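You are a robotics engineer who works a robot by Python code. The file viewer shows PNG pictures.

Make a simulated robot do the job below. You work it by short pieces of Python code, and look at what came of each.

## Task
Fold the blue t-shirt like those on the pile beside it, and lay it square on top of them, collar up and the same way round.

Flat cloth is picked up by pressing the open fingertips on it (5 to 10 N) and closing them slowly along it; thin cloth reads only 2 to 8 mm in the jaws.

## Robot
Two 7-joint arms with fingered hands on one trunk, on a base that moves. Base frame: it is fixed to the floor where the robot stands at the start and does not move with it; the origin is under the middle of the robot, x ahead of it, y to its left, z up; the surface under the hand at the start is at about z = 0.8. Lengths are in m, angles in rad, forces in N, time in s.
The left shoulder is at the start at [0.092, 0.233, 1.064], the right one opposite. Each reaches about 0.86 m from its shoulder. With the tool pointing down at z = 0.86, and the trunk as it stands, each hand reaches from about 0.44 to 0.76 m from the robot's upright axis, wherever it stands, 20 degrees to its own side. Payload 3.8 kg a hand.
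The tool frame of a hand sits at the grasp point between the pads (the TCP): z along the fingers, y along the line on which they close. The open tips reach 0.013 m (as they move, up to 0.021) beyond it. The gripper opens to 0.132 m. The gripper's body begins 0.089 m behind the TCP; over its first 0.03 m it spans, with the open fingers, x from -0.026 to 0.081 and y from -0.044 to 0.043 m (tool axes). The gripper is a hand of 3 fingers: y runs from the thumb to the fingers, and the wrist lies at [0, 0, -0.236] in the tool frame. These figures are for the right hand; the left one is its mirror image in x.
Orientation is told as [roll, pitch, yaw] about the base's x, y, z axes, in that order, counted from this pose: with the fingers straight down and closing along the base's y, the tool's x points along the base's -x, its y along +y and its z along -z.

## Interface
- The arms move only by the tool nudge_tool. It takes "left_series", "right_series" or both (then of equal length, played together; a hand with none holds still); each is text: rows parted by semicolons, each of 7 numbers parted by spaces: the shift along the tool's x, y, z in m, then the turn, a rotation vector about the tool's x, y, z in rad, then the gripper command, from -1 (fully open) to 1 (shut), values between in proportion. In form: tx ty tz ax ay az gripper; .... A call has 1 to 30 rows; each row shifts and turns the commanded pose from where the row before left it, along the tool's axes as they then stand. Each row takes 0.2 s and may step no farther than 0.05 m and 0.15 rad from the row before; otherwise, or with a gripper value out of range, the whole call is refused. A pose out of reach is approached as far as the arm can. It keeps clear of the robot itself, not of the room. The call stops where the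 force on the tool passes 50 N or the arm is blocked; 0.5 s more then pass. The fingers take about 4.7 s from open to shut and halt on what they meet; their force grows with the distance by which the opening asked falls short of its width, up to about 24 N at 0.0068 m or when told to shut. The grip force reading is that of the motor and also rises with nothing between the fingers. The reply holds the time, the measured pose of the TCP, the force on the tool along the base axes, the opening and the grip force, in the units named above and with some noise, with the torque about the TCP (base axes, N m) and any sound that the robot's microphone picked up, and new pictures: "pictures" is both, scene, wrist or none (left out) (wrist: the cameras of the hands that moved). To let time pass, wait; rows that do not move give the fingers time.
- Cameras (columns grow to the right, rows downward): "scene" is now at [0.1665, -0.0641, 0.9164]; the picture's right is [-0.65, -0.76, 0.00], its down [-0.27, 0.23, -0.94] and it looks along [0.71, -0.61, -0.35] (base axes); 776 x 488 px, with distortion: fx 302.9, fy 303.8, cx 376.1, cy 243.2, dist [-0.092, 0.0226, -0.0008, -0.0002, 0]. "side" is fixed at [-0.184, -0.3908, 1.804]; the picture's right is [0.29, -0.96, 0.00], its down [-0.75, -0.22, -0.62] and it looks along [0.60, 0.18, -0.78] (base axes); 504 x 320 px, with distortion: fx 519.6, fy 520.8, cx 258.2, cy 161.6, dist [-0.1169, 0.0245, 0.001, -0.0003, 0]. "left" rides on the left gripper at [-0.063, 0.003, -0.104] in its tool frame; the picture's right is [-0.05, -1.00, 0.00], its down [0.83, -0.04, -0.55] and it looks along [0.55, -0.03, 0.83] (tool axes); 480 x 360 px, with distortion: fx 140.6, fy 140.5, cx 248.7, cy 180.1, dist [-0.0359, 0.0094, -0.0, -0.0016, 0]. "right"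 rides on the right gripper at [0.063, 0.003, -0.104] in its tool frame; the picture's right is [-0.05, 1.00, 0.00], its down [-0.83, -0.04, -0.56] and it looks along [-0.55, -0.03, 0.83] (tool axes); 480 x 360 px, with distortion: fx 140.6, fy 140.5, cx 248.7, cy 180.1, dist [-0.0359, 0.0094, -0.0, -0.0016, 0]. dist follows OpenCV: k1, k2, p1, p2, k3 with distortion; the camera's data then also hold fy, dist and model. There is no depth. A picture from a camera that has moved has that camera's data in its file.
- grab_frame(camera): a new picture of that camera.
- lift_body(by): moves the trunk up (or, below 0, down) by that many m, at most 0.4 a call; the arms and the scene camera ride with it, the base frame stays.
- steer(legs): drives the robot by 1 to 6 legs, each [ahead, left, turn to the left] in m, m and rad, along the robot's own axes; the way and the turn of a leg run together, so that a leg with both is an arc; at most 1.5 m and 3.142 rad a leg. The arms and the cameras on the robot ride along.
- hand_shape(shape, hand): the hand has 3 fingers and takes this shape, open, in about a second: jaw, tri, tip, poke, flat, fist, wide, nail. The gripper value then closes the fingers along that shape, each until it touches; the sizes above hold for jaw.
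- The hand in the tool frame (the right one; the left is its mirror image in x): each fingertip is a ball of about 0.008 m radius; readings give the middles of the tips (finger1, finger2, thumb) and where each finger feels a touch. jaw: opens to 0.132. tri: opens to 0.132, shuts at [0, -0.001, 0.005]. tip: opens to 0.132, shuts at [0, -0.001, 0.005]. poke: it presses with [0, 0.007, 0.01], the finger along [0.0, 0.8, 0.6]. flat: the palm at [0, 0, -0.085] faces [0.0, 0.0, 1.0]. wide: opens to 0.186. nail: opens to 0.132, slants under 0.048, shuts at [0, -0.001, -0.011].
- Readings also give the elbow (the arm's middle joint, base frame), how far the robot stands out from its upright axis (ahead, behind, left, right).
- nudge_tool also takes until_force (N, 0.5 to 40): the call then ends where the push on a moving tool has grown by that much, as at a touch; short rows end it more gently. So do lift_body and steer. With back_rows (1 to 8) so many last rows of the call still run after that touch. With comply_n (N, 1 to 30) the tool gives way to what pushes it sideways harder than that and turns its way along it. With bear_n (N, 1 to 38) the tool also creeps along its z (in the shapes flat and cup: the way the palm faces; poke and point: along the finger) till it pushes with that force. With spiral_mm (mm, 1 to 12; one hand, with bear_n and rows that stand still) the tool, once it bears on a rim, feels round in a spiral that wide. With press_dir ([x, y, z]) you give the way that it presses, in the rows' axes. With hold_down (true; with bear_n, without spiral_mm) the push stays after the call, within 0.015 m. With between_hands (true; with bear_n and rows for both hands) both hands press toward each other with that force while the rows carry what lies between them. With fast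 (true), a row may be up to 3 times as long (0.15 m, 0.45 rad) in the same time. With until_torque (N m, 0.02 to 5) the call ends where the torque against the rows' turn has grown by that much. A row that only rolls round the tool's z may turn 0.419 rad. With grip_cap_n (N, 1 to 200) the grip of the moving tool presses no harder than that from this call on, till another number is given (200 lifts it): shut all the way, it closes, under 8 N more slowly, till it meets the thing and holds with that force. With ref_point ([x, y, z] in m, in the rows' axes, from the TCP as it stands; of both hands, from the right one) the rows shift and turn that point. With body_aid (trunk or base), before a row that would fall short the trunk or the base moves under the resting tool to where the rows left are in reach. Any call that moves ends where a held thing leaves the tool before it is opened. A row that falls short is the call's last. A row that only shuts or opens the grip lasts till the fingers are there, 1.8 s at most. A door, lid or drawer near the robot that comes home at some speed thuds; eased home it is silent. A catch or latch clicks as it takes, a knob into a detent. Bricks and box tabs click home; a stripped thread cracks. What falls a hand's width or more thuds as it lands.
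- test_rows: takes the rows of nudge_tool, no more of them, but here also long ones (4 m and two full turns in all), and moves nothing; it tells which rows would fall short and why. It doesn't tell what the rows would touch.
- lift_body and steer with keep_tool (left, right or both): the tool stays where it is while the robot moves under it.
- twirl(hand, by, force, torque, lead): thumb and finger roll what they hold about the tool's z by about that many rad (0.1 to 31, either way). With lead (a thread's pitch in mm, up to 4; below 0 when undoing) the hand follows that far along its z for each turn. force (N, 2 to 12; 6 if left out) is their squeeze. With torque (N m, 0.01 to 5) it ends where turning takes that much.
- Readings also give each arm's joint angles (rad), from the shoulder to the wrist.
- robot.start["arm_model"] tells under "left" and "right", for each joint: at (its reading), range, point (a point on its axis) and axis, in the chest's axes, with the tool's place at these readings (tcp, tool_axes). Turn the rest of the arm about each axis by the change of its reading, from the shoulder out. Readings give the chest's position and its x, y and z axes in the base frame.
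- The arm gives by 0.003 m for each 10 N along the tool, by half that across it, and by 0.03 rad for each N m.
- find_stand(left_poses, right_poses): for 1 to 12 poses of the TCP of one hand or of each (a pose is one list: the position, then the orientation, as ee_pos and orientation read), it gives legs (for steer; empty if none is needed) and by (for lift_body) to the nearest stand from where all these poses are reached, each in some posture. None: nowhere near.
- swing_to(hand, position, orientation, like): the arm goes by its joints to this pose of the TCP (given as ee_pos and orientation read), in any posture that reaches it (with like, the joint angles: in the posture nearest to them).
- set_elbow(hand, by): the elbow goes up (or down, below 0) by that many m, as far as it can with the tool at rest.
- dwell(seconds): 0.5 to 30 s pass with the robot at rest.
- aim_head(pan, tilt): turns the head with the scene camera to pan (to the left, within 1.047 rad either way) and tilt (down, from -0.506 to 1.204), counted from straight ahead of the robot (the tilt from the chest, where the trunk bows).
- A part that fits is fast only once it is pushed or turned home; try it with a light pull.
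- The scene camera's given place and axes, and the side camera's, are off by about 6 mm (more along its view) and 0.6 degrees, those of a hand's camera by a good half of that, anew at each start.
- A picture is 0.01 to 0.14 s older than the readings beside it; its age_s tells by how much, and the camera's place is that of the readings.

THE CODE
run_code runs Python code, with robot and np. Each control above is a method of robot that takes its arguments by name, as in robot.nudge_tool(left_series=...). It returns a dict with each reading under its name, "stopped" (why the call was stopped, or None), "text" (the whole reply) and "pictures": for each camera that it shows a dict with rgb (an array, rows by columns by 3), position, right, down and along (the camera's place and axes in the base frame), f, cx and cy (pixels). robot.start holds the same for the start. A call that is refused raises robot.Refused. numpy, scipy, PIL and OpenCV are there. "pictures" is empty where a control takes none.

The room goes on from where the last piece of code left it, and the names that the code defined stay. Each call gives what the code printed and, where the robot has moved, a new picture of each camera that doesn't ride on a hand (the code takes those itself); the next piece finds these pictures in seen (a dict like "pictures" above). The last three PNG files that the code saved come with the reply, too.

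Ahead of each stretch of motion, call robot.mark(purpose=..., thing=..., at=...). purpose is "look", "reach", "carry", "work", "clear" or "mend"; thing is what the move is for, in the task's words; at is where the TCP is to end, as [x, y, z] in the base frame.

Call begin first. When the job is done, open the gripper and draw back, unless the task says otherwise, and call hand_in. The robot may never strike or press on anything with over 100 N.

Request:
begin()

```text
The code runs in /workdir/runs/start0.
clock: 0.0
left_ee_pos: [0.3706, -0.0586, 1.0004]
left_orientation: [0.0, 0.007, 0.0]
left_wrist_force: [0.0, 0.0, 0.0]
left_moment: [0.0, 0.0, 0.0]
left_width: 0.132
left_grasp_force: 0.1
left_shape: jaw
left_fingertips: [[-0.012, 0.0739, 0.0053], [0.0116, 0.0739, 0.0048], [0.0002, -0.0751, 0.0042]]
left_joint angles: [2.384, 0.618, -1.164, 1.768, -1.171, 1.719, 0.169]
left_elbow: [0.3941, 0.2339, 1.181]
right_ee_pos: [0.3722, -0.4406, 1.0016]
right_orientation: [0.0, -0.003, -0.002]
right_wrist_force: [0.0, 0.0, 0.0]
right_moment: [0.0, 0.0, 0.0]
right_width: 0.132
right_grasp_force: 0.0
right_shape: jaw
right_fingertips: [[0.0115, 0.0742, 0.0046], [-0.0122, 0.0741, 0.0058], [0.0001, -0.0754, 0.0043]]
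right_joint angles: [1.059, 2.332, -0.473, 1.932, -0.904, 1.497, 1.834]
right_elbow: [0.077, -0.4948, 1.24]
trunk travel left (down, up): [-0.352, 0.129]
robot x, y, heading: [0.0006, -0.0027, -0.001]
stands out: [0.46, 0.28, 0.31, 0.57]
chest position: [0.0461, 0.0001, 1.0516]
chest axes: [[0.8757, 0.0, -0.4829], [0.0, 1.0, 0.0], [0.4829, 0.0, 0.8757]]
head pan, tilt: [-0.709, 0.358]
at 0 s; pictures: scene, side
```

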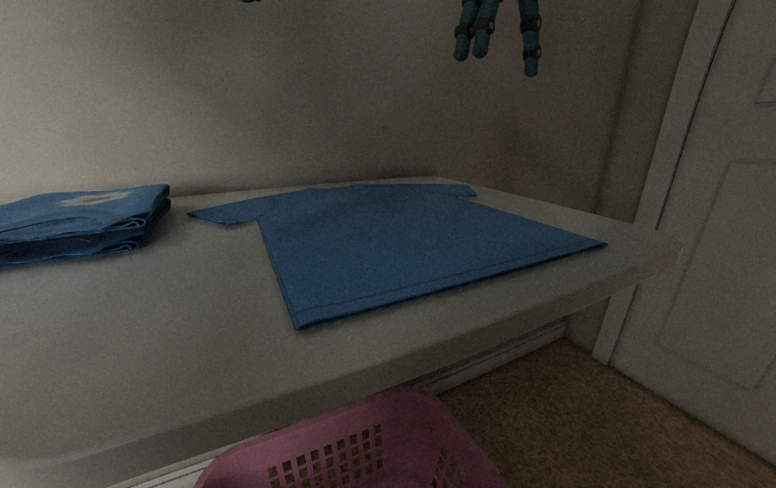

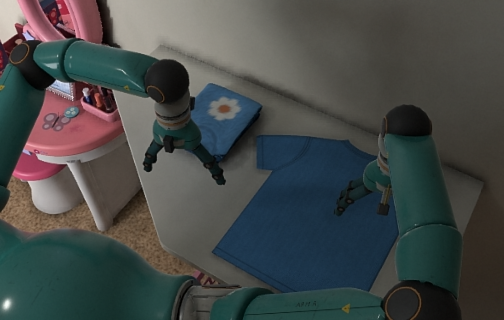

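```python
import cv2, json
from PIL import Image
print(robot.start.keys())
print(robot.start['text'])
print(robot.start['arm_model'])
P={}
for c in ['scene','side','left','right']:
    r=robot.grab_frame(camera=c)
    print(r.keys())
    p=r['pictures'][c]; P[c]=p
    print({k:v for k,v in p.items() if k!='rgb'})
def save(img,name,s=2,gain=1.0,gam=1.0):
    im=np.clip((img.astype(float)/255*gain)**gam*255,0,255).astype(np.uint8)
    im=cv2.resize(im,None,fx=s,fy=s,interpolation=cv2.INTER_CUBIC)
    Image.fromarray(im).save(name)
save(P['side']['rgb'],'side.png',3,1.3,0.8)
save(P['left']['rgb'],'left.png',2.5,1.3,0.8)
save(P['right']['rgb'],'right.png',2.5,1.3,0.8)
```

```text
dict_keys(['stopped', 'text', 'clock', 'left_ee_pos', 'left_orientation', 'left_wrist_force', 'left_moment', 'left_width', 'left_grasp_force', 'left_shape', 'left_fingertips', 'left_joint angles', 'left_elbow', 'right_ee_pos', 'right_orientation', 'right_wrist_force', 'right_moment', 'right_width', 'right_grasp_force', 'right_shape', 'right_fingertips', 'right_joint angles', 'right_elbow', 'trunk travel left (down, up)', 'robot x, y, heading', 'stands out', 'chest position', 'chest axes', 'head pan, tilt', 'pictures', 'arm_model'])
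clock: 0.0
left_ee_pos: [0.3706, -0.0586, 1.0004]
left_orientation: [0.0, 0.007, 0.0]
left_wrist_force: [0.0, 0.0, 0.0]
left_moment: [0.0, 0.0, 0.0]
left_width: 0.132
left_grasp_force: 0.1
left_shape: jaw
left_fingertips: [[-0.012, 0.0739, 0.0053], [0.0116, 0.0739, 0.0048], [0.0002, -0.0751, 0.0042]]
left_joint angles: [2.384, 0.618, -1.164, 1.768, -1.171, 1.719, 0.169]
left_elbow: [0.3941, 0.2339, 1.181]
right_ee_pos: [0.3722, -0.4406, 1.0016]
right_orientation: [0.0, -0.003, -0.002]
right_wrist_force: [0.0, 0.0, 0.0]
right_moment: [0.0, 0.0, 0.0]
right_width: 0.132
right_grasp_force: 0.0
right_shape: jaw
right_fingertips: [[0.0115, 0.0742, 0.0046], [-0.0122, 0.0741, 0.0058], [0.0001, -0.0754, 0.0043]]
right_joint angles: [1.059, 2.332, -0.473, 1.932, -0.904, 1.497, 1.834]
right_elbow: [0.077, -0.4948, 1.24]
trunk travel left (down, up): [-0.352, 0.129]
robot x, y, heading: [0.0006, -0.0027, -0.001]
stands out: [0.46, 0.28, 0.31, 0.57]
chest position: [0.0461, 0.0001, 1.0516]
chest axes: [[0.8757, 0.0, -0.4829], [0.0, 1.0, 0.0], [0.4829, 0.0, 0.8757]]
head pan, tilt: [-0.709, 0.358]
{'left': {'at': [2.3836, 0.61785, -1.16396, 1.76767, -1.17129, 1.71915, 0.1693], 'range': [[-1.15192, 2.96706], [-0.40143, 2.56563], [-2.56563, 2.56563], [0.03491, 2.51327], [-2.86234, 2.86234], [-2.00713, 2.00713], [-3.00197, 3.00197]], 'point': [[0.02, 0.1739, 0.0], [0.034, 0.2325, 0.0336], [0.0972, 0.2417, 0.1063], [0.2419, 0.2342, 0.2818], [0.2397, 0.1384, 0.3096], [0.196, -0.0589, 0.3198], [0.2223, -0.0589, 0.2714]], 'axis': [[0.0, -0.9553, -0.2955], [-0.7262, -0.2032, 0.6567], [-0.653, -0.0947, -0.7514], [0.752, -0.199, -0.6284], [0.2161, 0.9751, -0.0502], [0.8663, -0.1677, 0.4706], [-0.4774, -0.0004, 0.8787]], 'slides': [False, False, False, False, False, False, False], 'tcp': [0.3088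, -0.0588, 0.1121], 'tool_axes': [[-0.8787, -0.0007, -0.4774], [-0.0008, 1.0, 0.0001], [0.4774, 0.0004, -0.8787]]}, 'right': {'at': [1.05994, 2.33246, -0.47316, 1.93225, -0.90443, 1.49732, 1.83417], 'range': [[-1.15192, 2.96706], [-0.40143, 2.56563], [-2.56563, 2.56563], [0.03491, 2.51327], [-2.86234, 2.86234], [-2.00713, 2.00713], [-3.00197, 3.00197]], 'point': [[0.02, -0.1739, 0.0], [0.0378, -0.2398, 0.01], [0.0002, -0.3163, 0.0557], [-0.0641, -0.4955, 0.1804], [0.017, -0.4931, 0.2384], [0.1946, -0.4409, 0.3203], [0.2213, -0.4409, 0.2722]], 'axis': [[0.0, -0.9553, 0.2955], [-0.489, -0.2578, -0.8333], [-0.3886, -0.791, 0.4727], [-0.4724, 0.6114, 0.6348], [0.8774, 0.2579, 0.4045], [-0.2262, 0.966, -0.1251], [0.4863, 0.0007, -0.8738]], 'slides': [False, False, False, False, False, False, False], 'tcp': [0.3095, -0.4407, 0.1138], 'tool_axes': [[-0.8738, 0.0019, -0.4863], [0.0013, 1.0, 0.0016], [0.4863, 0.0007, -0.8738]]}}
dict_keys(['stopped', 'text', 'taken', 'pictures'])
{'position': array([ 0.1665, -0.0641,  0.9164]), 'right': array([-0.6505, -0.7595,  0.    ]), 'down': array([-0.2654,  0.2273, -0.9369]), 'along': array([ 0.7116, -0.6095, -0.3495]), 'f': 302.9, 'cx': 376.1, 'cy': 243.2, 'fy': 303.8, 'dist': array([-0.092 ,  0.0226, -0.0008, -0.0002,  0.    ]), 'model': 'radial', 'age_s': 0.095}
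dict_keys(['stopped', 'text', 'taken', 'pictures'])
{'position': array([-0.184 , -0.3908,  1.804 ]), 'right': array([ 0.2867, -0.958 ,  0.    ]), 'down': array([-0.7498, -0.2244, -0.6224]), 'along': array([ 0.5963,  0.1784, -0.7827]), 'f': 519.6, 'cx': 258.2, 'cy': 161.6, 'fy': 520.8, 'dist': array([-0.1169,  0.0245,  0.001 , -0.0003,  0.    ]), 'model': 'radial', 'age_s': 0.076}
dict_keys(['stopped', 'text', 'taken', 'pictures'])
{'position': array([ 0.4343, -0.0558,  1.1043]), 'right': array([ 5.250e-02, -9.986e-01, -2.000e-04]), 'down': array([-0.8277, -0.0436,  0.5595]), 'along': array([-0.5587, -0.0293, -0.8289]), 'f': 140.6, 'cx': 248.7, 'cy': 180.1, 'fy': 140.5, 'dist': array([-0.0359,  0.0094, -0.    , -0.0016,  0.    ]), 'model': 'radial', 'age_s': 0.098}
dict_keys(['stopped', 'text', 'taken', 'pictures'])
{'position': array([ 0.3087, -0.4376,  1.1045]), 'right': array([5.390e-02, 9.986e-01, 3.000e-04]), 'down': array([ 0.8277, -0.045 ,  0.5593]), 'along': array([ 0.5586, -0.0299, -0.8289]), 'f': 140.6, 'cx': 248.7, 'cy': 180.1, 'fy': 140.5, 'dist': array([-0.0359,  0.0094, -0.    , -0.0016,  0.    ]), 'model': 'radial', 'age_s': 0.104}
at 0 s; pictures: side.png, left.png, right.png
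```

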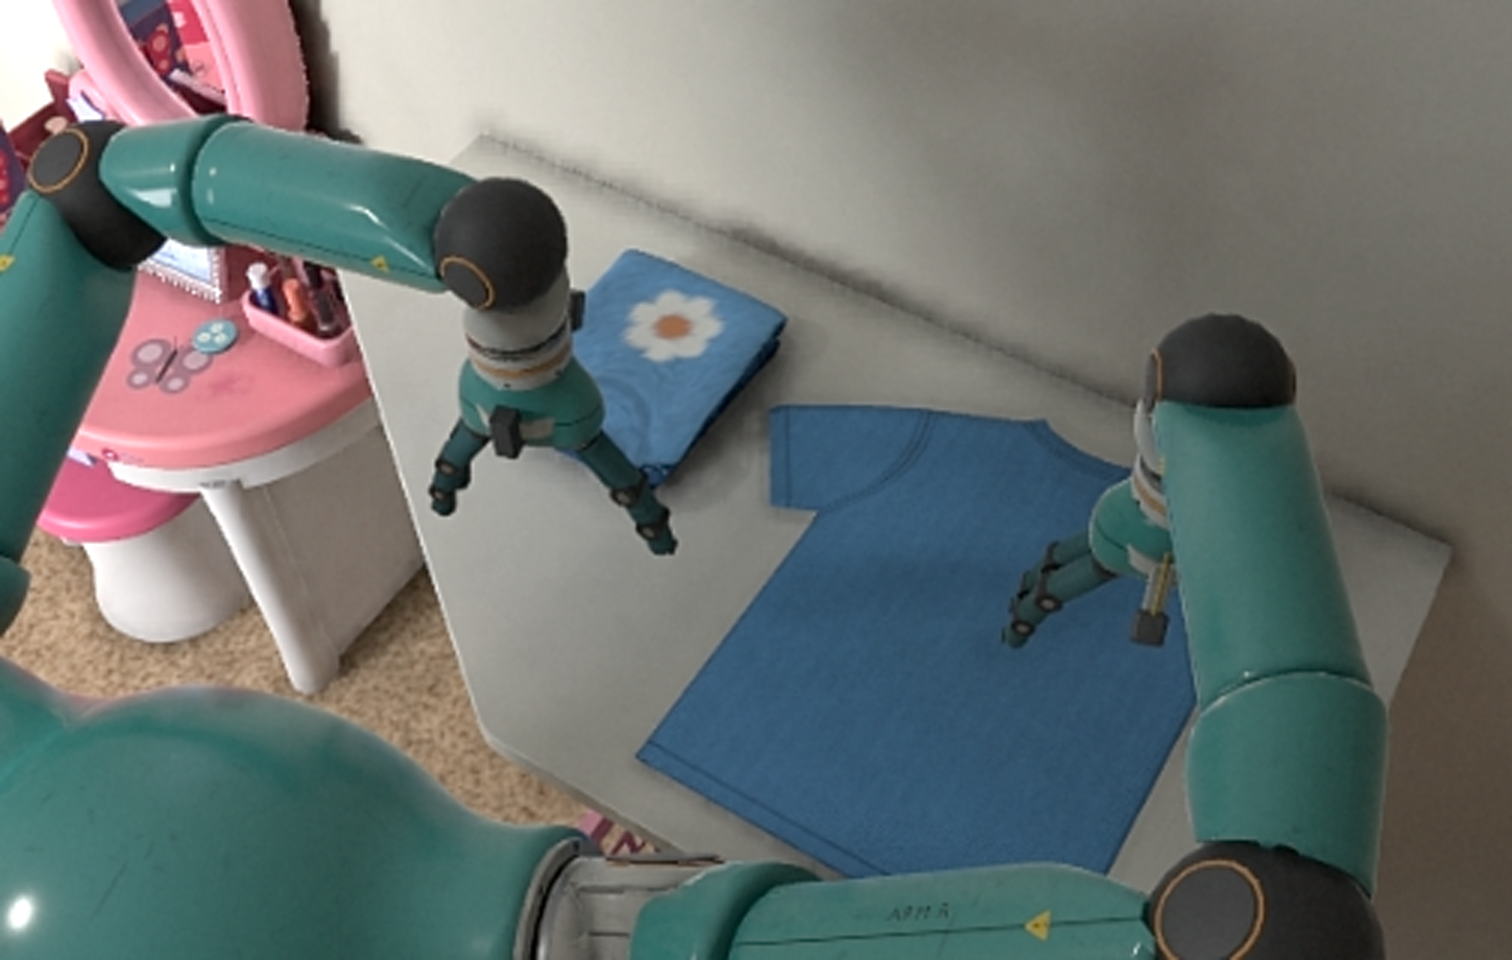

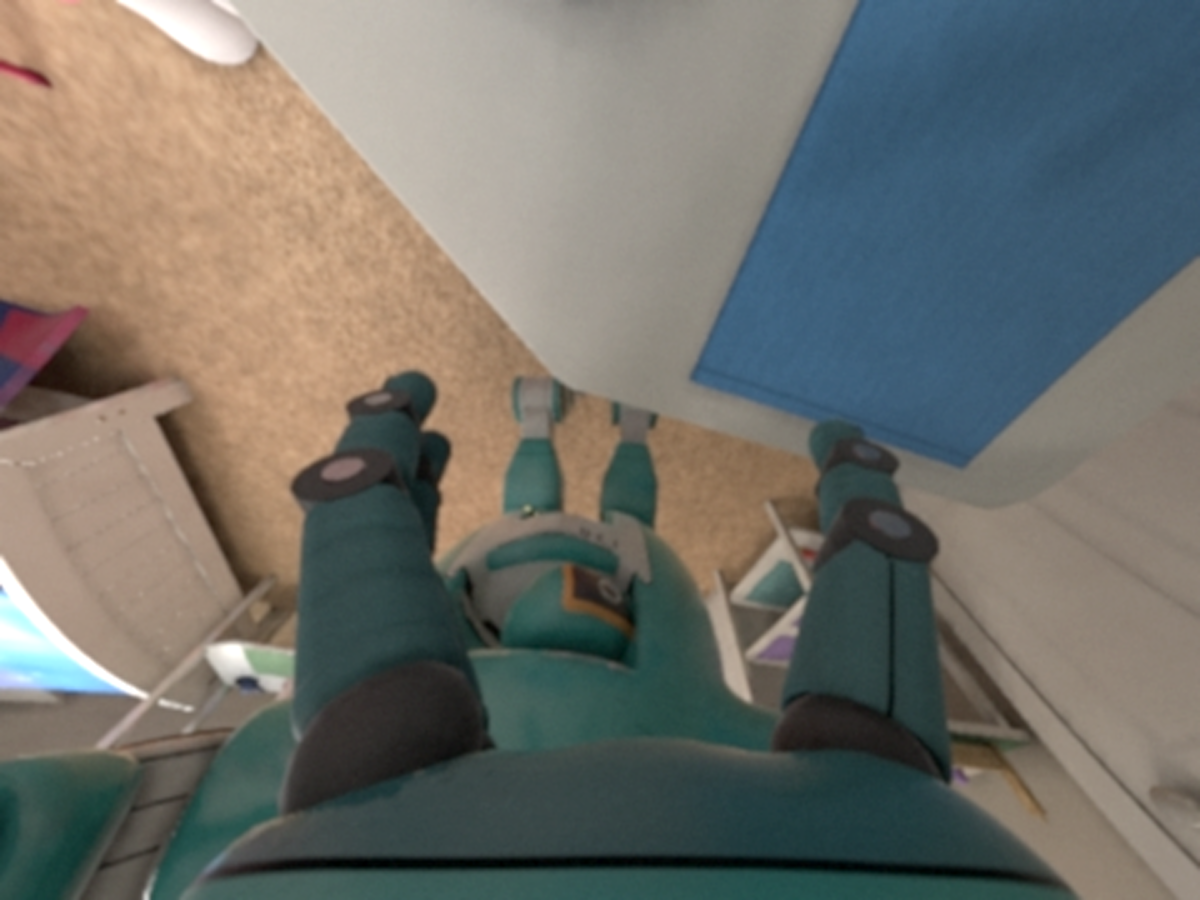

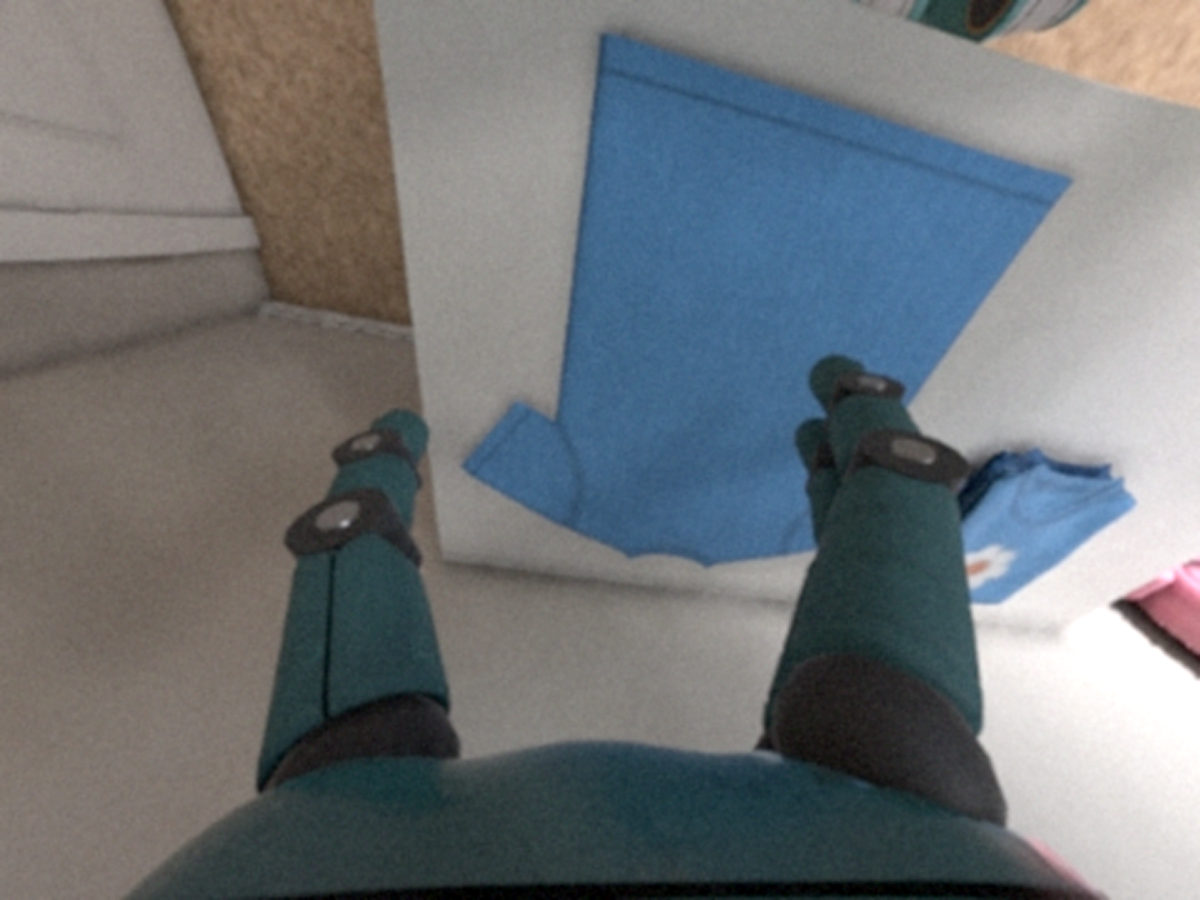

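```python
def grab(c,n=8):
    acc=None
    for i in range(n):
        p=robot.grab_frame(camera=c)['pictures'][c]
        acc=p['rgb'].astype(float) if acc is None else acc+p['rgb']
    p=dict(p); p['rgb']=acc/n
    return p
def KD(p):
    K=np.array([[p['f'],0,p['cx']],[0,p.get('fy',p['f']),p['cy']],[0,0,1.]])
    return K,np.array(p['dist'],float)
def Rm(p): return np.array([p['right'],p['down'],p['along']],float)
def proj(p,X):
    X=np.asarray(X,float); sh=X.shape[:-1]
    Xc=(X.reshape(-1,3)-p['position'])@Rm(p).T
    z=Xc[:,2].copy(); bad=z<1e-3; z[bad]=1e-3
    x=Xc[:,0]/z;y=Xc[:,1]/z
    k1,k2,p1,p2,k3=p['dist']; r2=x*x+y*y
    rad=1+k1*r2+k2*r2**2+k3*r2**3
    xd=x*rad+2*p1*x*y+p2*(r2+2*x*x); yd=y*rad+p1*(r2+2*y*y)+2*p2*x*y
    u=p['f']*xd+p['cx']; v=p.get('fy',p['f'])*yd+p['cy']
    u[bad|(r2>8)]=-1e4
    return np.stack([u,v],-1).reshape(*sh,2)
def ray(p,u,v):
    K,D=KD(p)
    xy=cv2.undistortPointsIter(np.array([[[u,v]]],float),K,D,None,None,(3,100,1e-10))[0,0]
    d=Rm(p).T@np.array([xy[0],xy[1],1.]); return d/np.linalg.norm(d)
def onz(p,u,v,z):
    d=ray(p,u,v); t=(z-p['position'][2])/d[2]; return p['position']+t*d
def tri(obs):
    A=np.zeros((3,3));b=np.zeros(3)
    for p,u,v in obs:
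        d=ray(p,u,v); M=np.eye(3)-np.outer(d,d); A+=M; b+=M@p['position']
    X=np.linalg.solve(A,b)
    return X,[np.round(proj(p,X)-[u,v],1) for p,u,v in obs]
def topdown(p,z,xr=(0.1,0.9),yr=(-0.8,0.3),res=0.001,gain=1.3,gam=0.8,grid=True):
    xs=np.arange(xr[1],xr[0],-res); ys=np.arange(yr[1],yr[0],-res)
    X,Y=np.meshgrid(xs,ys,indexing='ij')
    uv=proj(p,np.stack([X,Y,np.full_like(X,z)],-1)).astype(np.float32)
    im=cv2.remap(p['rgb'].astype(np.float32),uv[...,0],uv[...,1],cv2.INTER_CUBIC)
    im=np.clip(np.clip(im/255*gain,0,1)**gam*255,0,255).astype(np.uint8)
    if grid:
        for x in np.arange(np.ceil(xr[0]*10)/10,xr[1],0.1):
            r=int(round((xr[1]-x)/res)); cv2.line(im,(0,r),(im.shape[1],r),(255,255,0),1); cv2.putText(im,'%.1f'%x,(2,r-2),0,0.45,(255,0,0),1)
        for y in np.arange(np.ceil(yr[0]*10)/10,yr[1],0.1):
            c=int(round((yr[1]-y)/res)); cv2.line(im,(c,0),(c,im.shape[0]),(255,255,0),1); cv2.putText(im,'%.1f'%y,(c+2,12),0,0.45,(255,0,0),1)
    return im
P={c:grab(c,16) for c in ['scene','side','left','right']}
P0=P
save(P['scene']['rgb'],'scene.png',2,2.0,0.8)
Image.fromarray(topdown(P['side'],0.8)).save('td_side.png')
Image.fromarray(topdown(P['right'],0.8)).save('td_right.png')
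```

```text
at 0 s; pictures: scene.png, td_side.png, td_right.png
```

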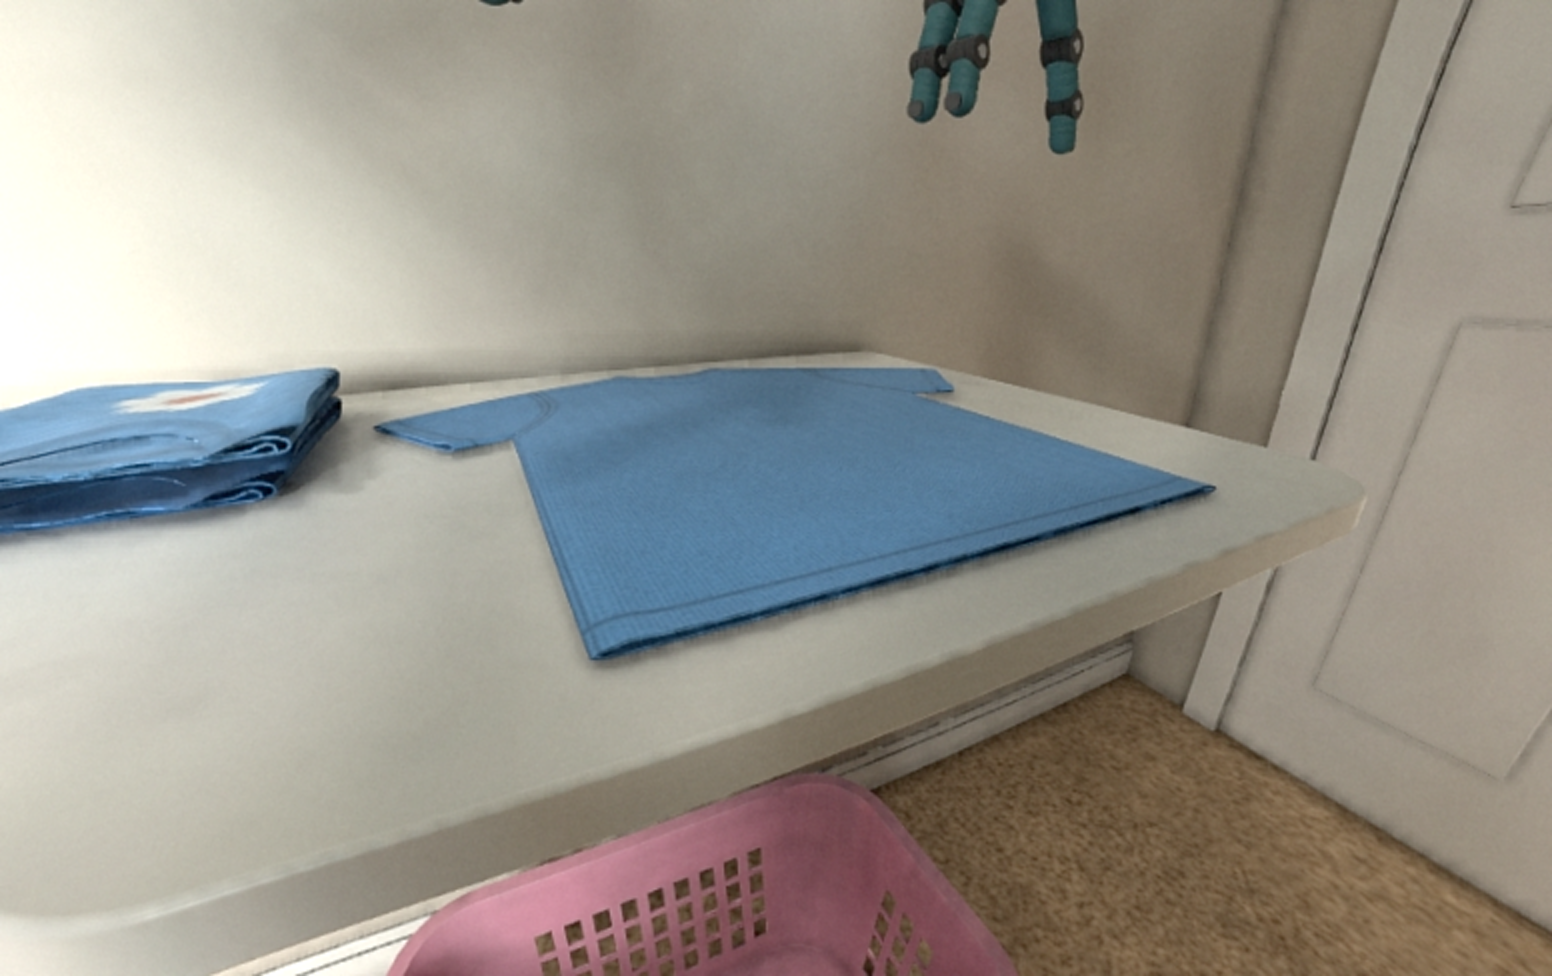

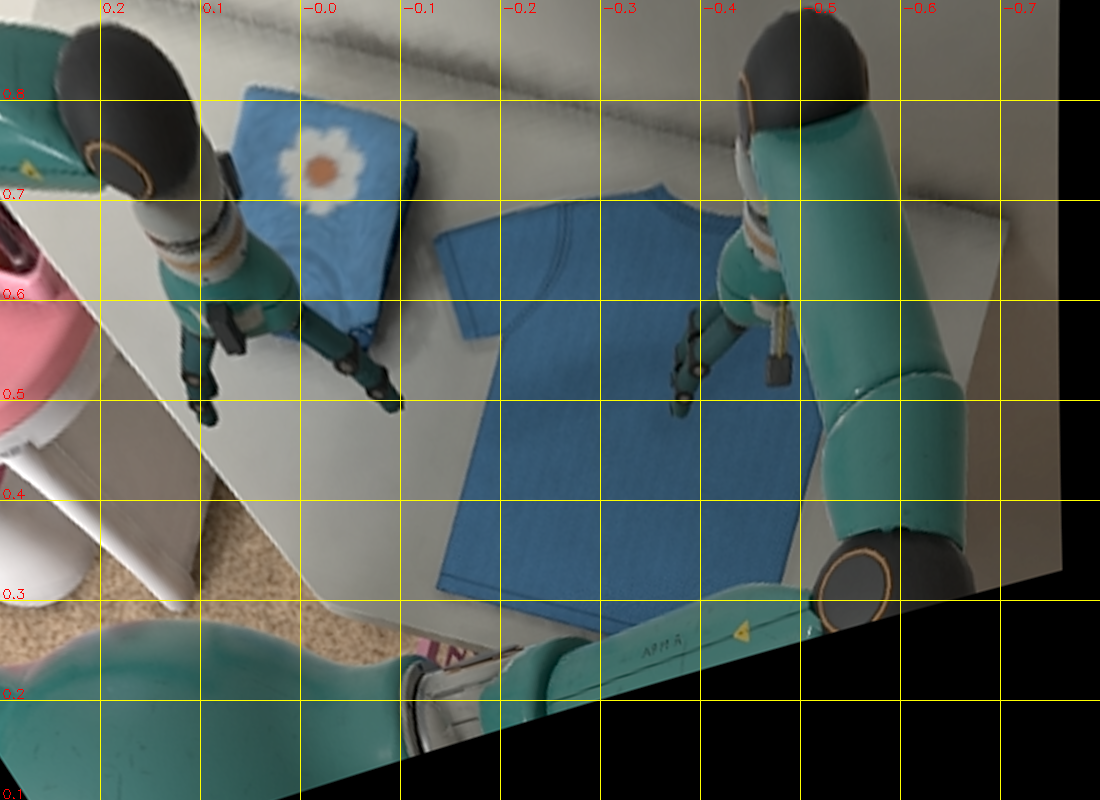

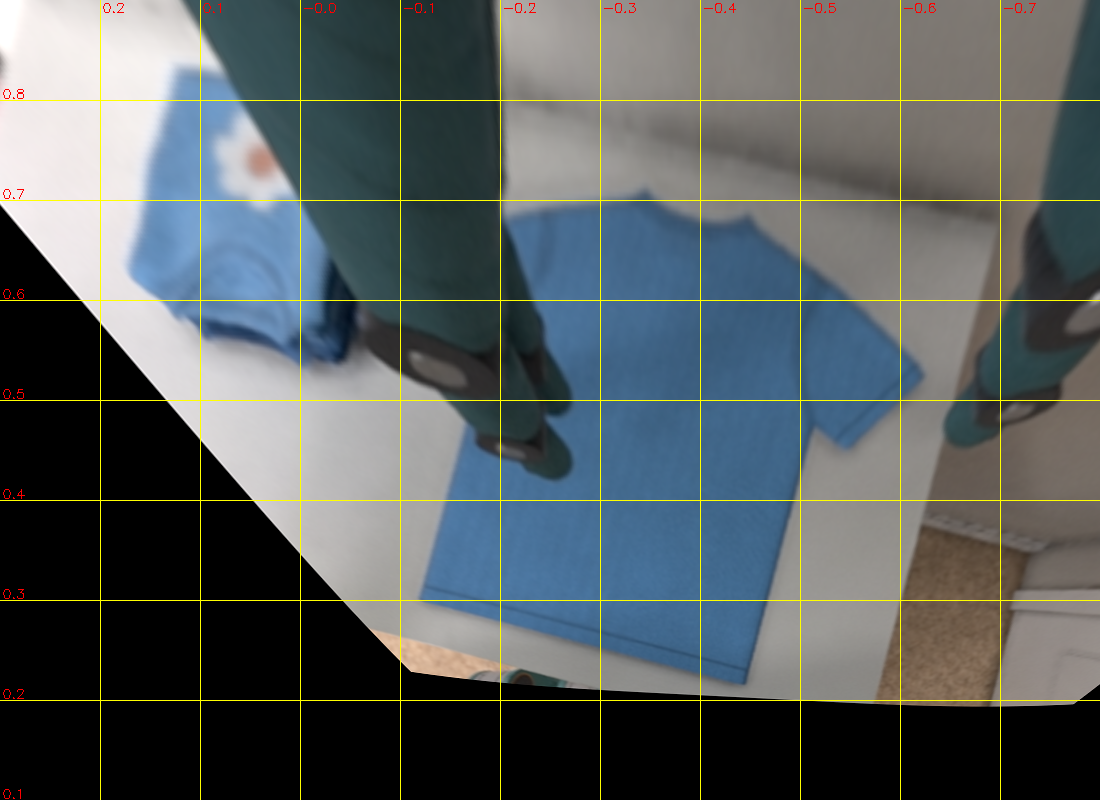

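```python
def px(U,V,s): return ((U+0.5)/s-0.5,(V+0.5)/s-0.5)
pts={
'HL':[('scene',592,658,2),('side',637,757,3),('left',692,378,2.5),('right',1072,179,2.5)],
'HR':[('scene',1216,488,2),('left',964,467,2.5),('right',603,34,2.5)],
'SLtop':[('scene',374,428,2),('side',770,407,3)],
'SLbot':[('scene',452,451,2),('side',771,505,3)],
'APL':[('scene',513,440,2),('side',815,511,3)],
'NL':[('scene',616,377,2),('side',1044,420,3),('right',708,566,2.5)],
'NR':[('scene',706,369,2),('right',630,557,2.5)],
'SRtop':[('scene',937,369,2),('right',462,466,2.5)],
'SRbot':[('scene',953,390,2),('right',517,402,2.5)],
'APR':[('scene',915,393,2),('right',556,421,2.5)],
'flower':[('scene',192,398,2),('side',673,327,3),('right',978,568,2.5)],
'pileFR':[('scene',336,369,2),('side',786,318,3)],
'pileFL':[('side',630,250,3),('right',998,603,2.5)],
}
for k,o in pts.items():
    obs=[(P[c],)+px(U,V,s) for c,U,V,s in o]
    X,e=tri(obs)
    print(k,X.round(4),e, [ (c[0],onz(*ob,0.8)[:2].round(3)) for c,ob in zip(o,obs)])
def crop(p,box,name,s,gain=1.3,gam=0.8):
    u0,v0,u1,v1=box
    save(p['rgb'][v0:v1,u0:u1],name,s,gain,gam)
crop(P['scene'],(0,160,220,290),'c1.png',7,2.0)
crop(P['side'],(160,70,290,180),'c2.png',9)
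crop(P['right'],(370,165,470,255),'c3.png',10,1.0,1.0)
```

```text
HL [ 0.3093 -0.1289  0.804 ] [array([7.9, 1.9]), array([-4.2, -1. ]), array([1.2, 2.4]), array([-6.6,  6.6])] [('scene', array([ 0.319, -0.128])), ('side', array([ 0.312, -0.138])), ('left', array([ 0.313, -0.126])), ('right', array([ 0.3  , -0.119]))]
HR [ 0.2242 -0.444   0.8055] [array([0.2, 1.4]), array([-0.3,  2.2]), array([-0. ,  6.3])] [('scene', array([ 0.228, -0.468])), ('left', array([ 0.228, -0.447])), ('right', array([ 0.216, -0.444]))]
SLtop [ 0.6605 -0.1287  0.8051] [array([3.9, 1. ]), array([-1.6, -1.2])] [('scene', array([ 0.694, -0.128])), ('side', array([ 0.662, -0.133]))]
SLbot [ 0.562  -0.1589  0.8036] [array([5.2, 1.5]), array([-1.9, -1.8])] [('scene', array([ 0.587, -0.158])), ('side', array([ 0.561, -0.164]))]
APL [ 0.5654 -0.1972  0.8033] [array([2.9, 1.1]), array([-1.1, -1.2])] [('scene', array([ 0.585, -0.2  ])), ('side', array([ 0.565, -0.2  ]))]
NL [ 0.7045 -0.3516  0.8085] [array([1.9, 0.7]), array([-4. ,  0.1]), array([-2. ,  1.6])] [('scene', array([ 0.757, -0.375])), ('side', array([ 0.715, -0.361])), ('right', array([ 0.708, -0.343]))]
NR [ 0.6807 -0.4449  0.8071] [array([1.8, 1.6]), array([0.9, 1.3])] [('scene', array([ 0.733, -0.479])), ('right', array([ 0.683, -0.448]))]
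SRtop [ 0.5151 -0.6145  0.8136] [array([0.3, 0.1]), array([0.1, 0.2])] [('scene', array([ 0.562, -0.688])), ('right', array([ 0.524, -0.623]))]
SRbot [ 0.4488 -0.5417  0.8109] [array([1.2, 0.4]), array([0.5, 0.8])] [('scene', array([ 0.481, -0.592])), ('right', array([ 0.452, -0.546]))]
APR [ 0.4692 -0.5099  0.8097] [array([-0.,  0.]), array([-0., -0.])] [('scene', array([ 0.497, -0.55 ])), ('right', array([ 0.475, -0.512]))]
flower [ 0.6841 -0.0287  0.8424] [array([ 4.7, -1.4]), array([-3.9,  0.9]), array([-1.9,  1. ])] [('scene', array([ 0.969, -0.001])), ('side', array([ 0.729, -0.022])), ('right', array([0.74 , 0.042]))]
pileFR [ 0.733  -0.1202  0.8405] [array([4.5, 1.1]), array([-2. , -1.3])] [('scene', array([ 1.065, -0.144])), ('side', array([ 0.768, -0.116]))]
pileFL [0.751  0.0276 0.853 ] [array([-1.4,  2.1]), array([-0.6,  1.9])] [('side', array([0.812, 0.05 ])), ('right', array([0.831, 0.12 ]))]
at 0 s; pictures: c1.png, c2.png, c3.png
```

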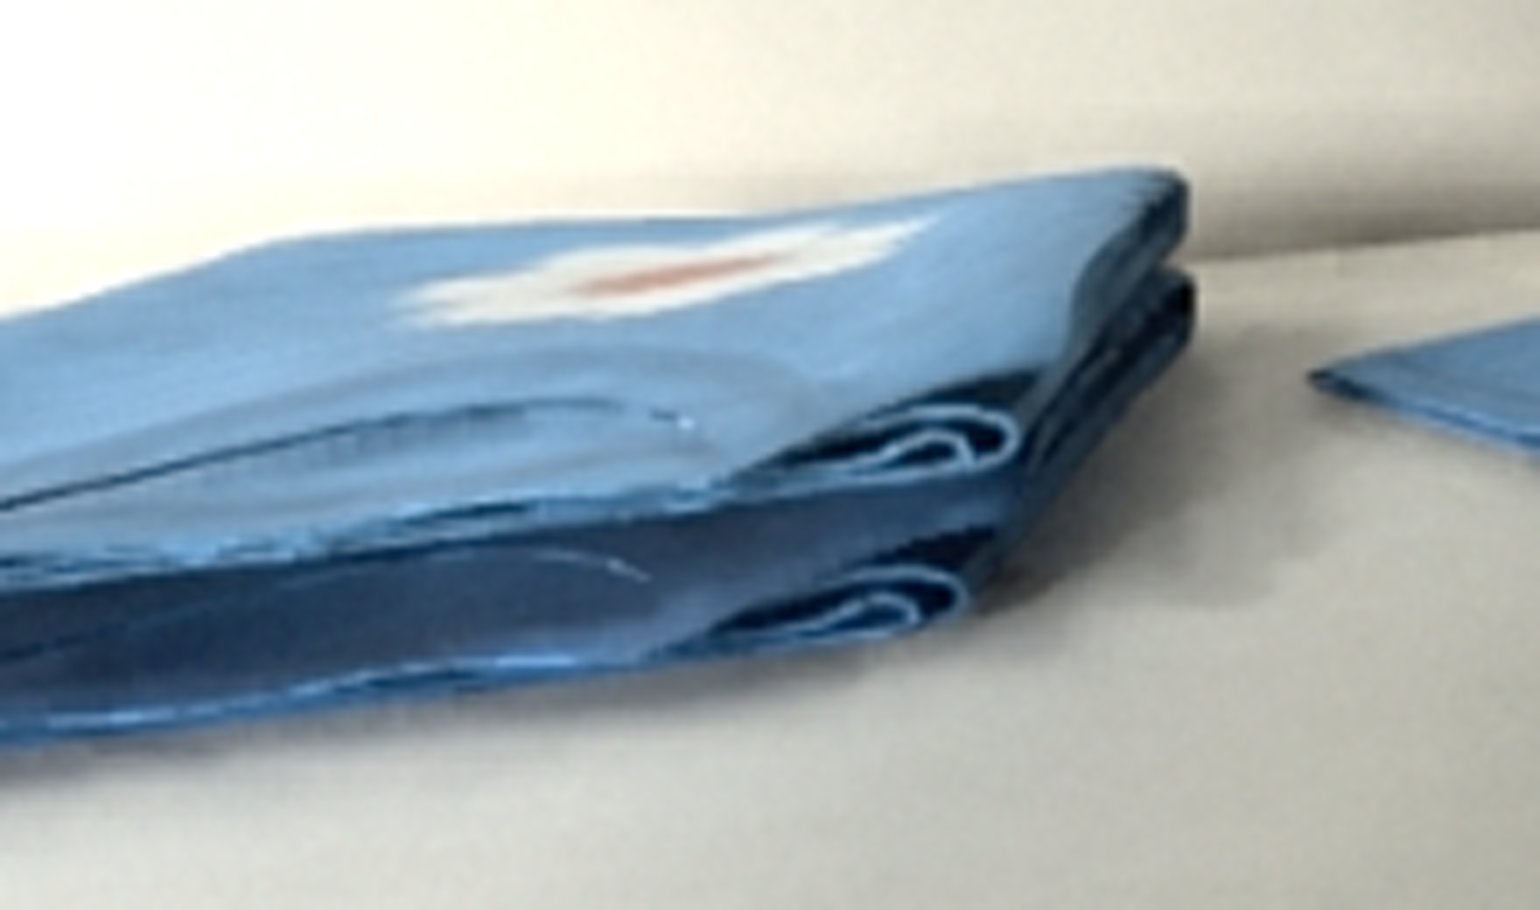

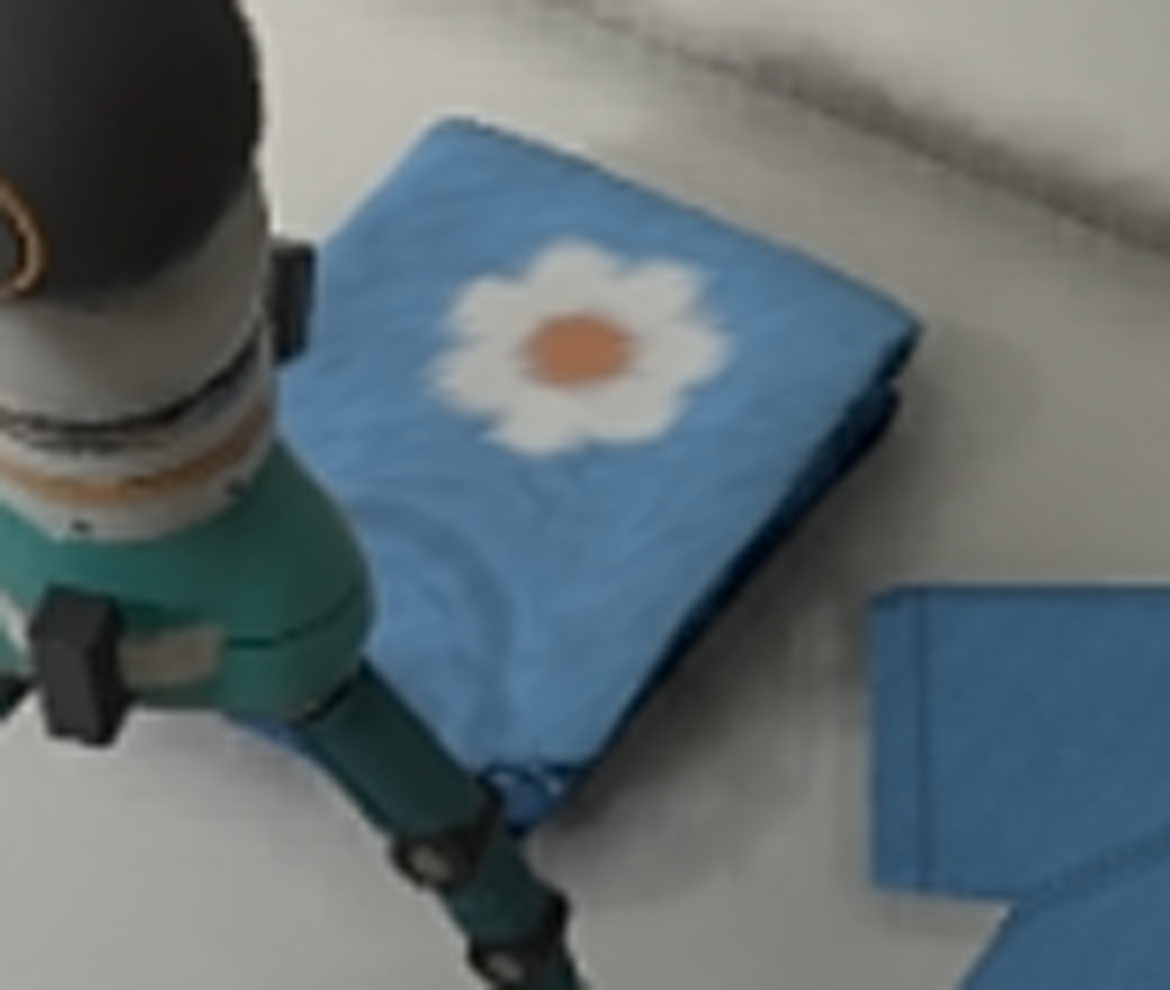

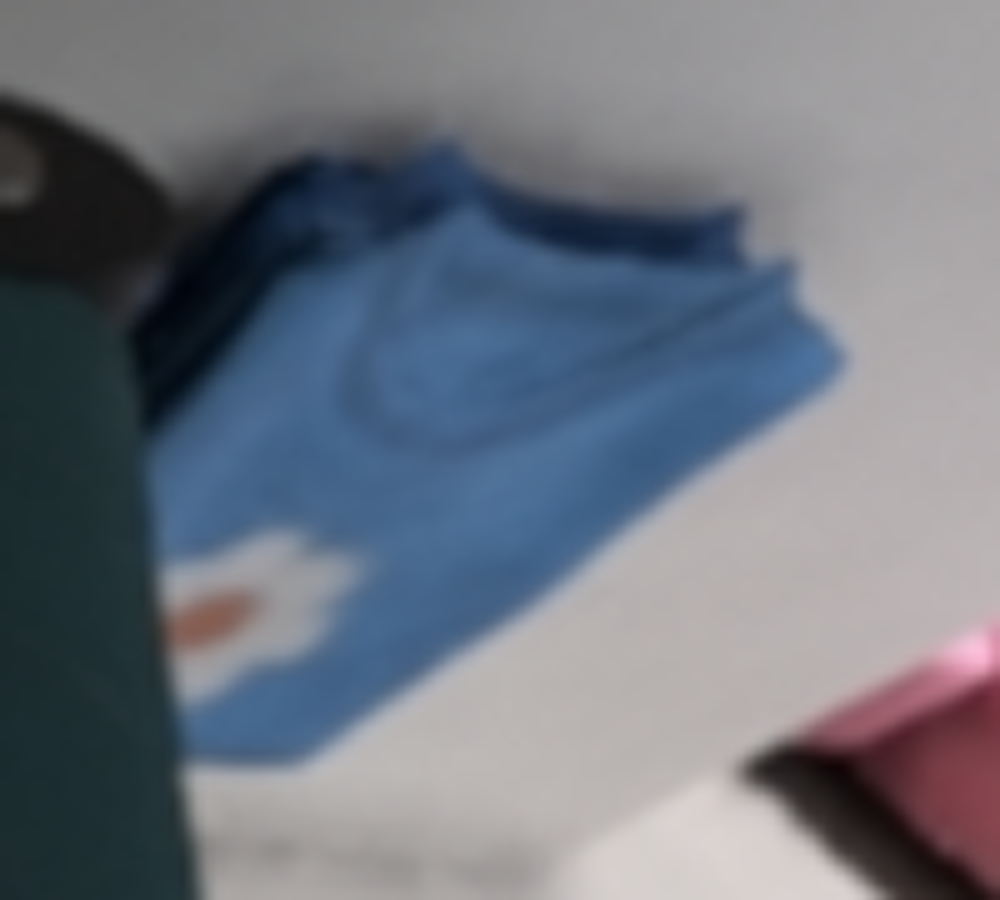

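```python
from scipy.optimize import least_squares
from scipy.spatial.transform import Rotation as Rot
def adj(p,d):
    q=dict(p); R=Rm(p); R2=Rot.from_rotvec(d[3:]).as_matrix()@R
    q['position']=p['position']+R.T@d[:3]; q['right'],q['down'],q['along']=R2; return q
cams=['scene','side','left','right']
sig={'scene':[.005,.005,.008,.008,.008,.008],'side':[.005,.005,.008,.008,.008,.008],'left':[.004,.004,.005,.006,.006,.006],'right':[.004,.004,.005,.006,.006,.006]}
names=list(pts)
flat=['HL','HR','SLtop','SLbot','APL','NL','NR','SRtop','SRbot','APR']
X0=np.array([tri([(P[c],)+px(U,V,s) for c,U,V,s in pts[k]])[0] for k in names])
# fingertip of right hand seen by scene cam
def res(x):
    D=x[:24].reshape(4,6); X=x[24:-1].reshape(-1,3); z=x[-1]; r=[]
    Q={c:adj(P[c],D[i]) for i,c in enumerate(cams)}
    for i,c in enumerate(cams): r+=list(D[i]/sig[c])
    for j,k in enumerate(names):
        w=0.7 if k in flat or k=='flower' else 2.5
        for c,U,V,s in pts[k]: r+=list((proj(Q[c],X[j])-px(U,V,s))/w)
        if k in flat: r.append((X[j,2]-z)/0.001)
    return np.array(r)
s=least_squares(res,np.r_[np.zeros(24),X0.ravel(),0.805])
D=s.x[:24].reshape(4,6); print(D.round(4), s.x[-1], s.cost)
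CAL={c:D[i] for i,c in enumerate(cams)}
XS={k:s.x[24:-1].reshape(-1,3)[j] for j,k in enumerate(names)}
O=(XS['HL']+XS['HR'])/2; top=(XS['NL']+XS['NR'])/2
ev=XS['HL']-XS['HR']; print('ang hem',np.degrees(np.arctan2(-ev[0],ev[1])),'axis',np.degrees(np.arctan2(*(top-O)[[1,0]])))
th=(np.arctan2(-ev[0],ev[1])+np.arctan2(*(top-O)[[1,0]]))/2
eu=np.array([np.cos(th),np.sin(th),0]); ev=np.array([-np.sin(th),np.cos(th),0]); ez=np.array([0,0,1.])
O[2]=0
def toS(X): X=np.asarray(X)-O; return np.stack([X@eu,X@ev,X[...,2]],-1)
def toB(S): S=np.asarray(S,float); return O+S[...,0:1]*eu+S[...,1:2]*ev+S[...,2:3]*ez
for k in names: print(k,XS[k].round(4),toS(XS[k]).round(4))
def tds(p,z,ur=(-0.12,0.56),vr=(-0.4,0.6),res=0.0007,gain=1.3,gam=0.8,grid=0.05,cal=None):
    us=np.arange(ur[1],ur[0],-res); vs=np.arange(vr[1],vr[0],-res)
    U,V=np.meshgrid(us,vs,indexing='ij')
    uv=proj(p,toB(np.stack([U,V,np.full_like(U,z)],-1))).astype(np.float32)
    im=cv2.remap(p['rgb'].astype(np.float32),uv[...,0],uv[...,1],cv2.INTER_CUBIC)
    im=np.clip(np.clip(im/255*gain,0,1)**gam*255,0,255).astype(np.uint8)
    if grid:
        ov=im.copy()
        for x in np.arange(np.ceil(ur[0]/grid)*grid,ur[1],grid):
            r=int(round((ur[1]-x)/res)); cv2.line(ov,(0,r),(im.shape[1],r),(255,255,0),1); cv2.putText(im,'%.2f'%x,(2,r-2),0,0.45,(255,0,0),1);cv2.putText(ov,'%.2f'%x,(2,r-2),0,0.45,(255,0,0),1)
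        for y in np.arange(np.ceil(vr[0]/grid)*grid,vr[1],grid):
            c=int(round((vr[1]-y)/res)); cv2.line(ov,(c,0),(c,im.shape[0]),(255,255,0),1); cv2.putText(im,'%.2f'%y,(c+2,12),0,0.45,(255,0,0),1);cv2.putText(ov,'%.2f'%y,(c+2,12),0,0.45,(255,0,0),1)
        im=cv2.addWeighted(im,0.6,ov,0.4,0)
    return im
Q0={c:adj(P[c],CAL[c]) for c in cams}
Image.fromarray(tds(Q0['side'],0.845,ur=(0.1,0.5),vr=(0.15,0.55),res=0.0005)).save('a.png')
Image.fromarray(tds(Q0['right'],0.845,ur=(0.1,0.5),vr=(0.15,0.55),res=0.0005,gain=1)).save('b.png')
Image.fromarray(topdown(Q0['left'],0.0,xr=(-0.5,0.8),yr=(-0.8,0.8),res=0.0015,gain=1.1)).save('c.png')
for U,V in [(810,778),(430,910),(1015,970),(880,800)]:
    print([toS(onz(Q0['scene'],*px(U,V,2),z)).round(2) for z in (0.2,0.3,0.4)])
print('table edge',[toS(onz(Q0['scene'],*px(U,V,2),0.8)).round(3) for U,V in [(100,915),(800,705),(1320,515),(1300,460),(870,351),(360,392)]])
```

```text
[[ 0.0026  0.0014  0.0006  0.0069  0.0078  0.0003]
 [-0.0024 -0.0008 -0.0004 -0.0014  0.0079 -0.0031]
 [-0.0002  0.003   0.0017  0.0022  0.0008 -0.0008]
 [-0.0002  0.0035  0.0042  0.0054  0.0045 -0.0051]] 0.8036001290054553 13.571728255617147
ang hem -14.962909311408666 axis -14.650526687042152
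HL [ 0.31   -0.1253  0.8034] [4.000e-04 1.647e-01 8.034e-01]
HR [ 0.225  -0.4435  0.8034] [-4.000e-04 -1.647e-01  8.034e-01]
SLtop [ 0.6585 -0.1213  0.8038] [0.3364 0.2576 0.8038]
SLbot [ 0.5584 -0.1511  0.8037] [0.2472 0.2032 0.8037]
APL [ 0.5602 -0.19    0.8034] [0.2588 0.166  0.8034]
NL [ 0.711  -0.3482  0.8037] [0.445  0.0517 0.8037]
NR [ 0.6921 -0.4476  0.8029] [ 0.4522 -0.0492  0.8029]
SRtop [ 0.5253 -0.6234  0.8042] [ 0.3359 -0.2618  0.8042]
SRbot [ 0.456  -0.5466  0.8039] [ 0.2493 -0.2053  0.8039]
APR [ 0.4757 -0.5143  0.8035] [ 0.2601 -0.169   0.8035]
flower [ 0.6966 -0.02    0.8362] [0.3473 0.3653 0.8362]
pileFR [ 0.732  -0.112   0.8389] [0.4051 0.2854 0.8389]
pileFL [0.7758 0.0476 0.8379] [0.4066 0.4509 0.8379]
[array([ 0.41, -0.18,  0.2 ]), array([ 0.33, -0.13,  0.3 ]), array([ 0.25, -0.08,  0.4 ])]
[array([0.42, 0.34, 0.2 ]), array([0.34, 0.32, 0.3 ]), array([0.26, 0.3 , 0.4 ])]
[array([ 0.08, -0.24,  0.2 ]), array([ 0.04, -0.18,  0.3 ]), array([ 0.01, -0.12,  0.4 ])]
[array([ 0.33, -0.25,  0.2 ]), array([ 0.26, -0.19,  0.3 ]), array([ 0.2 , -0.12,  0.4 ])]
table edge [array([-0.038,  0.269,  0.8  ]), array([-0.04 ,  0.116,  0.8  ]), array([-0.043, -0.184,  0.8  ]), array([ 0.008, -0.283,  0.8  ]), array([ 0.502, -0.296,  0.8  ]), array([0.516, 0.289, 0.8  ])]
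at 0 s; pictures: a.png, b.png, c.png
```

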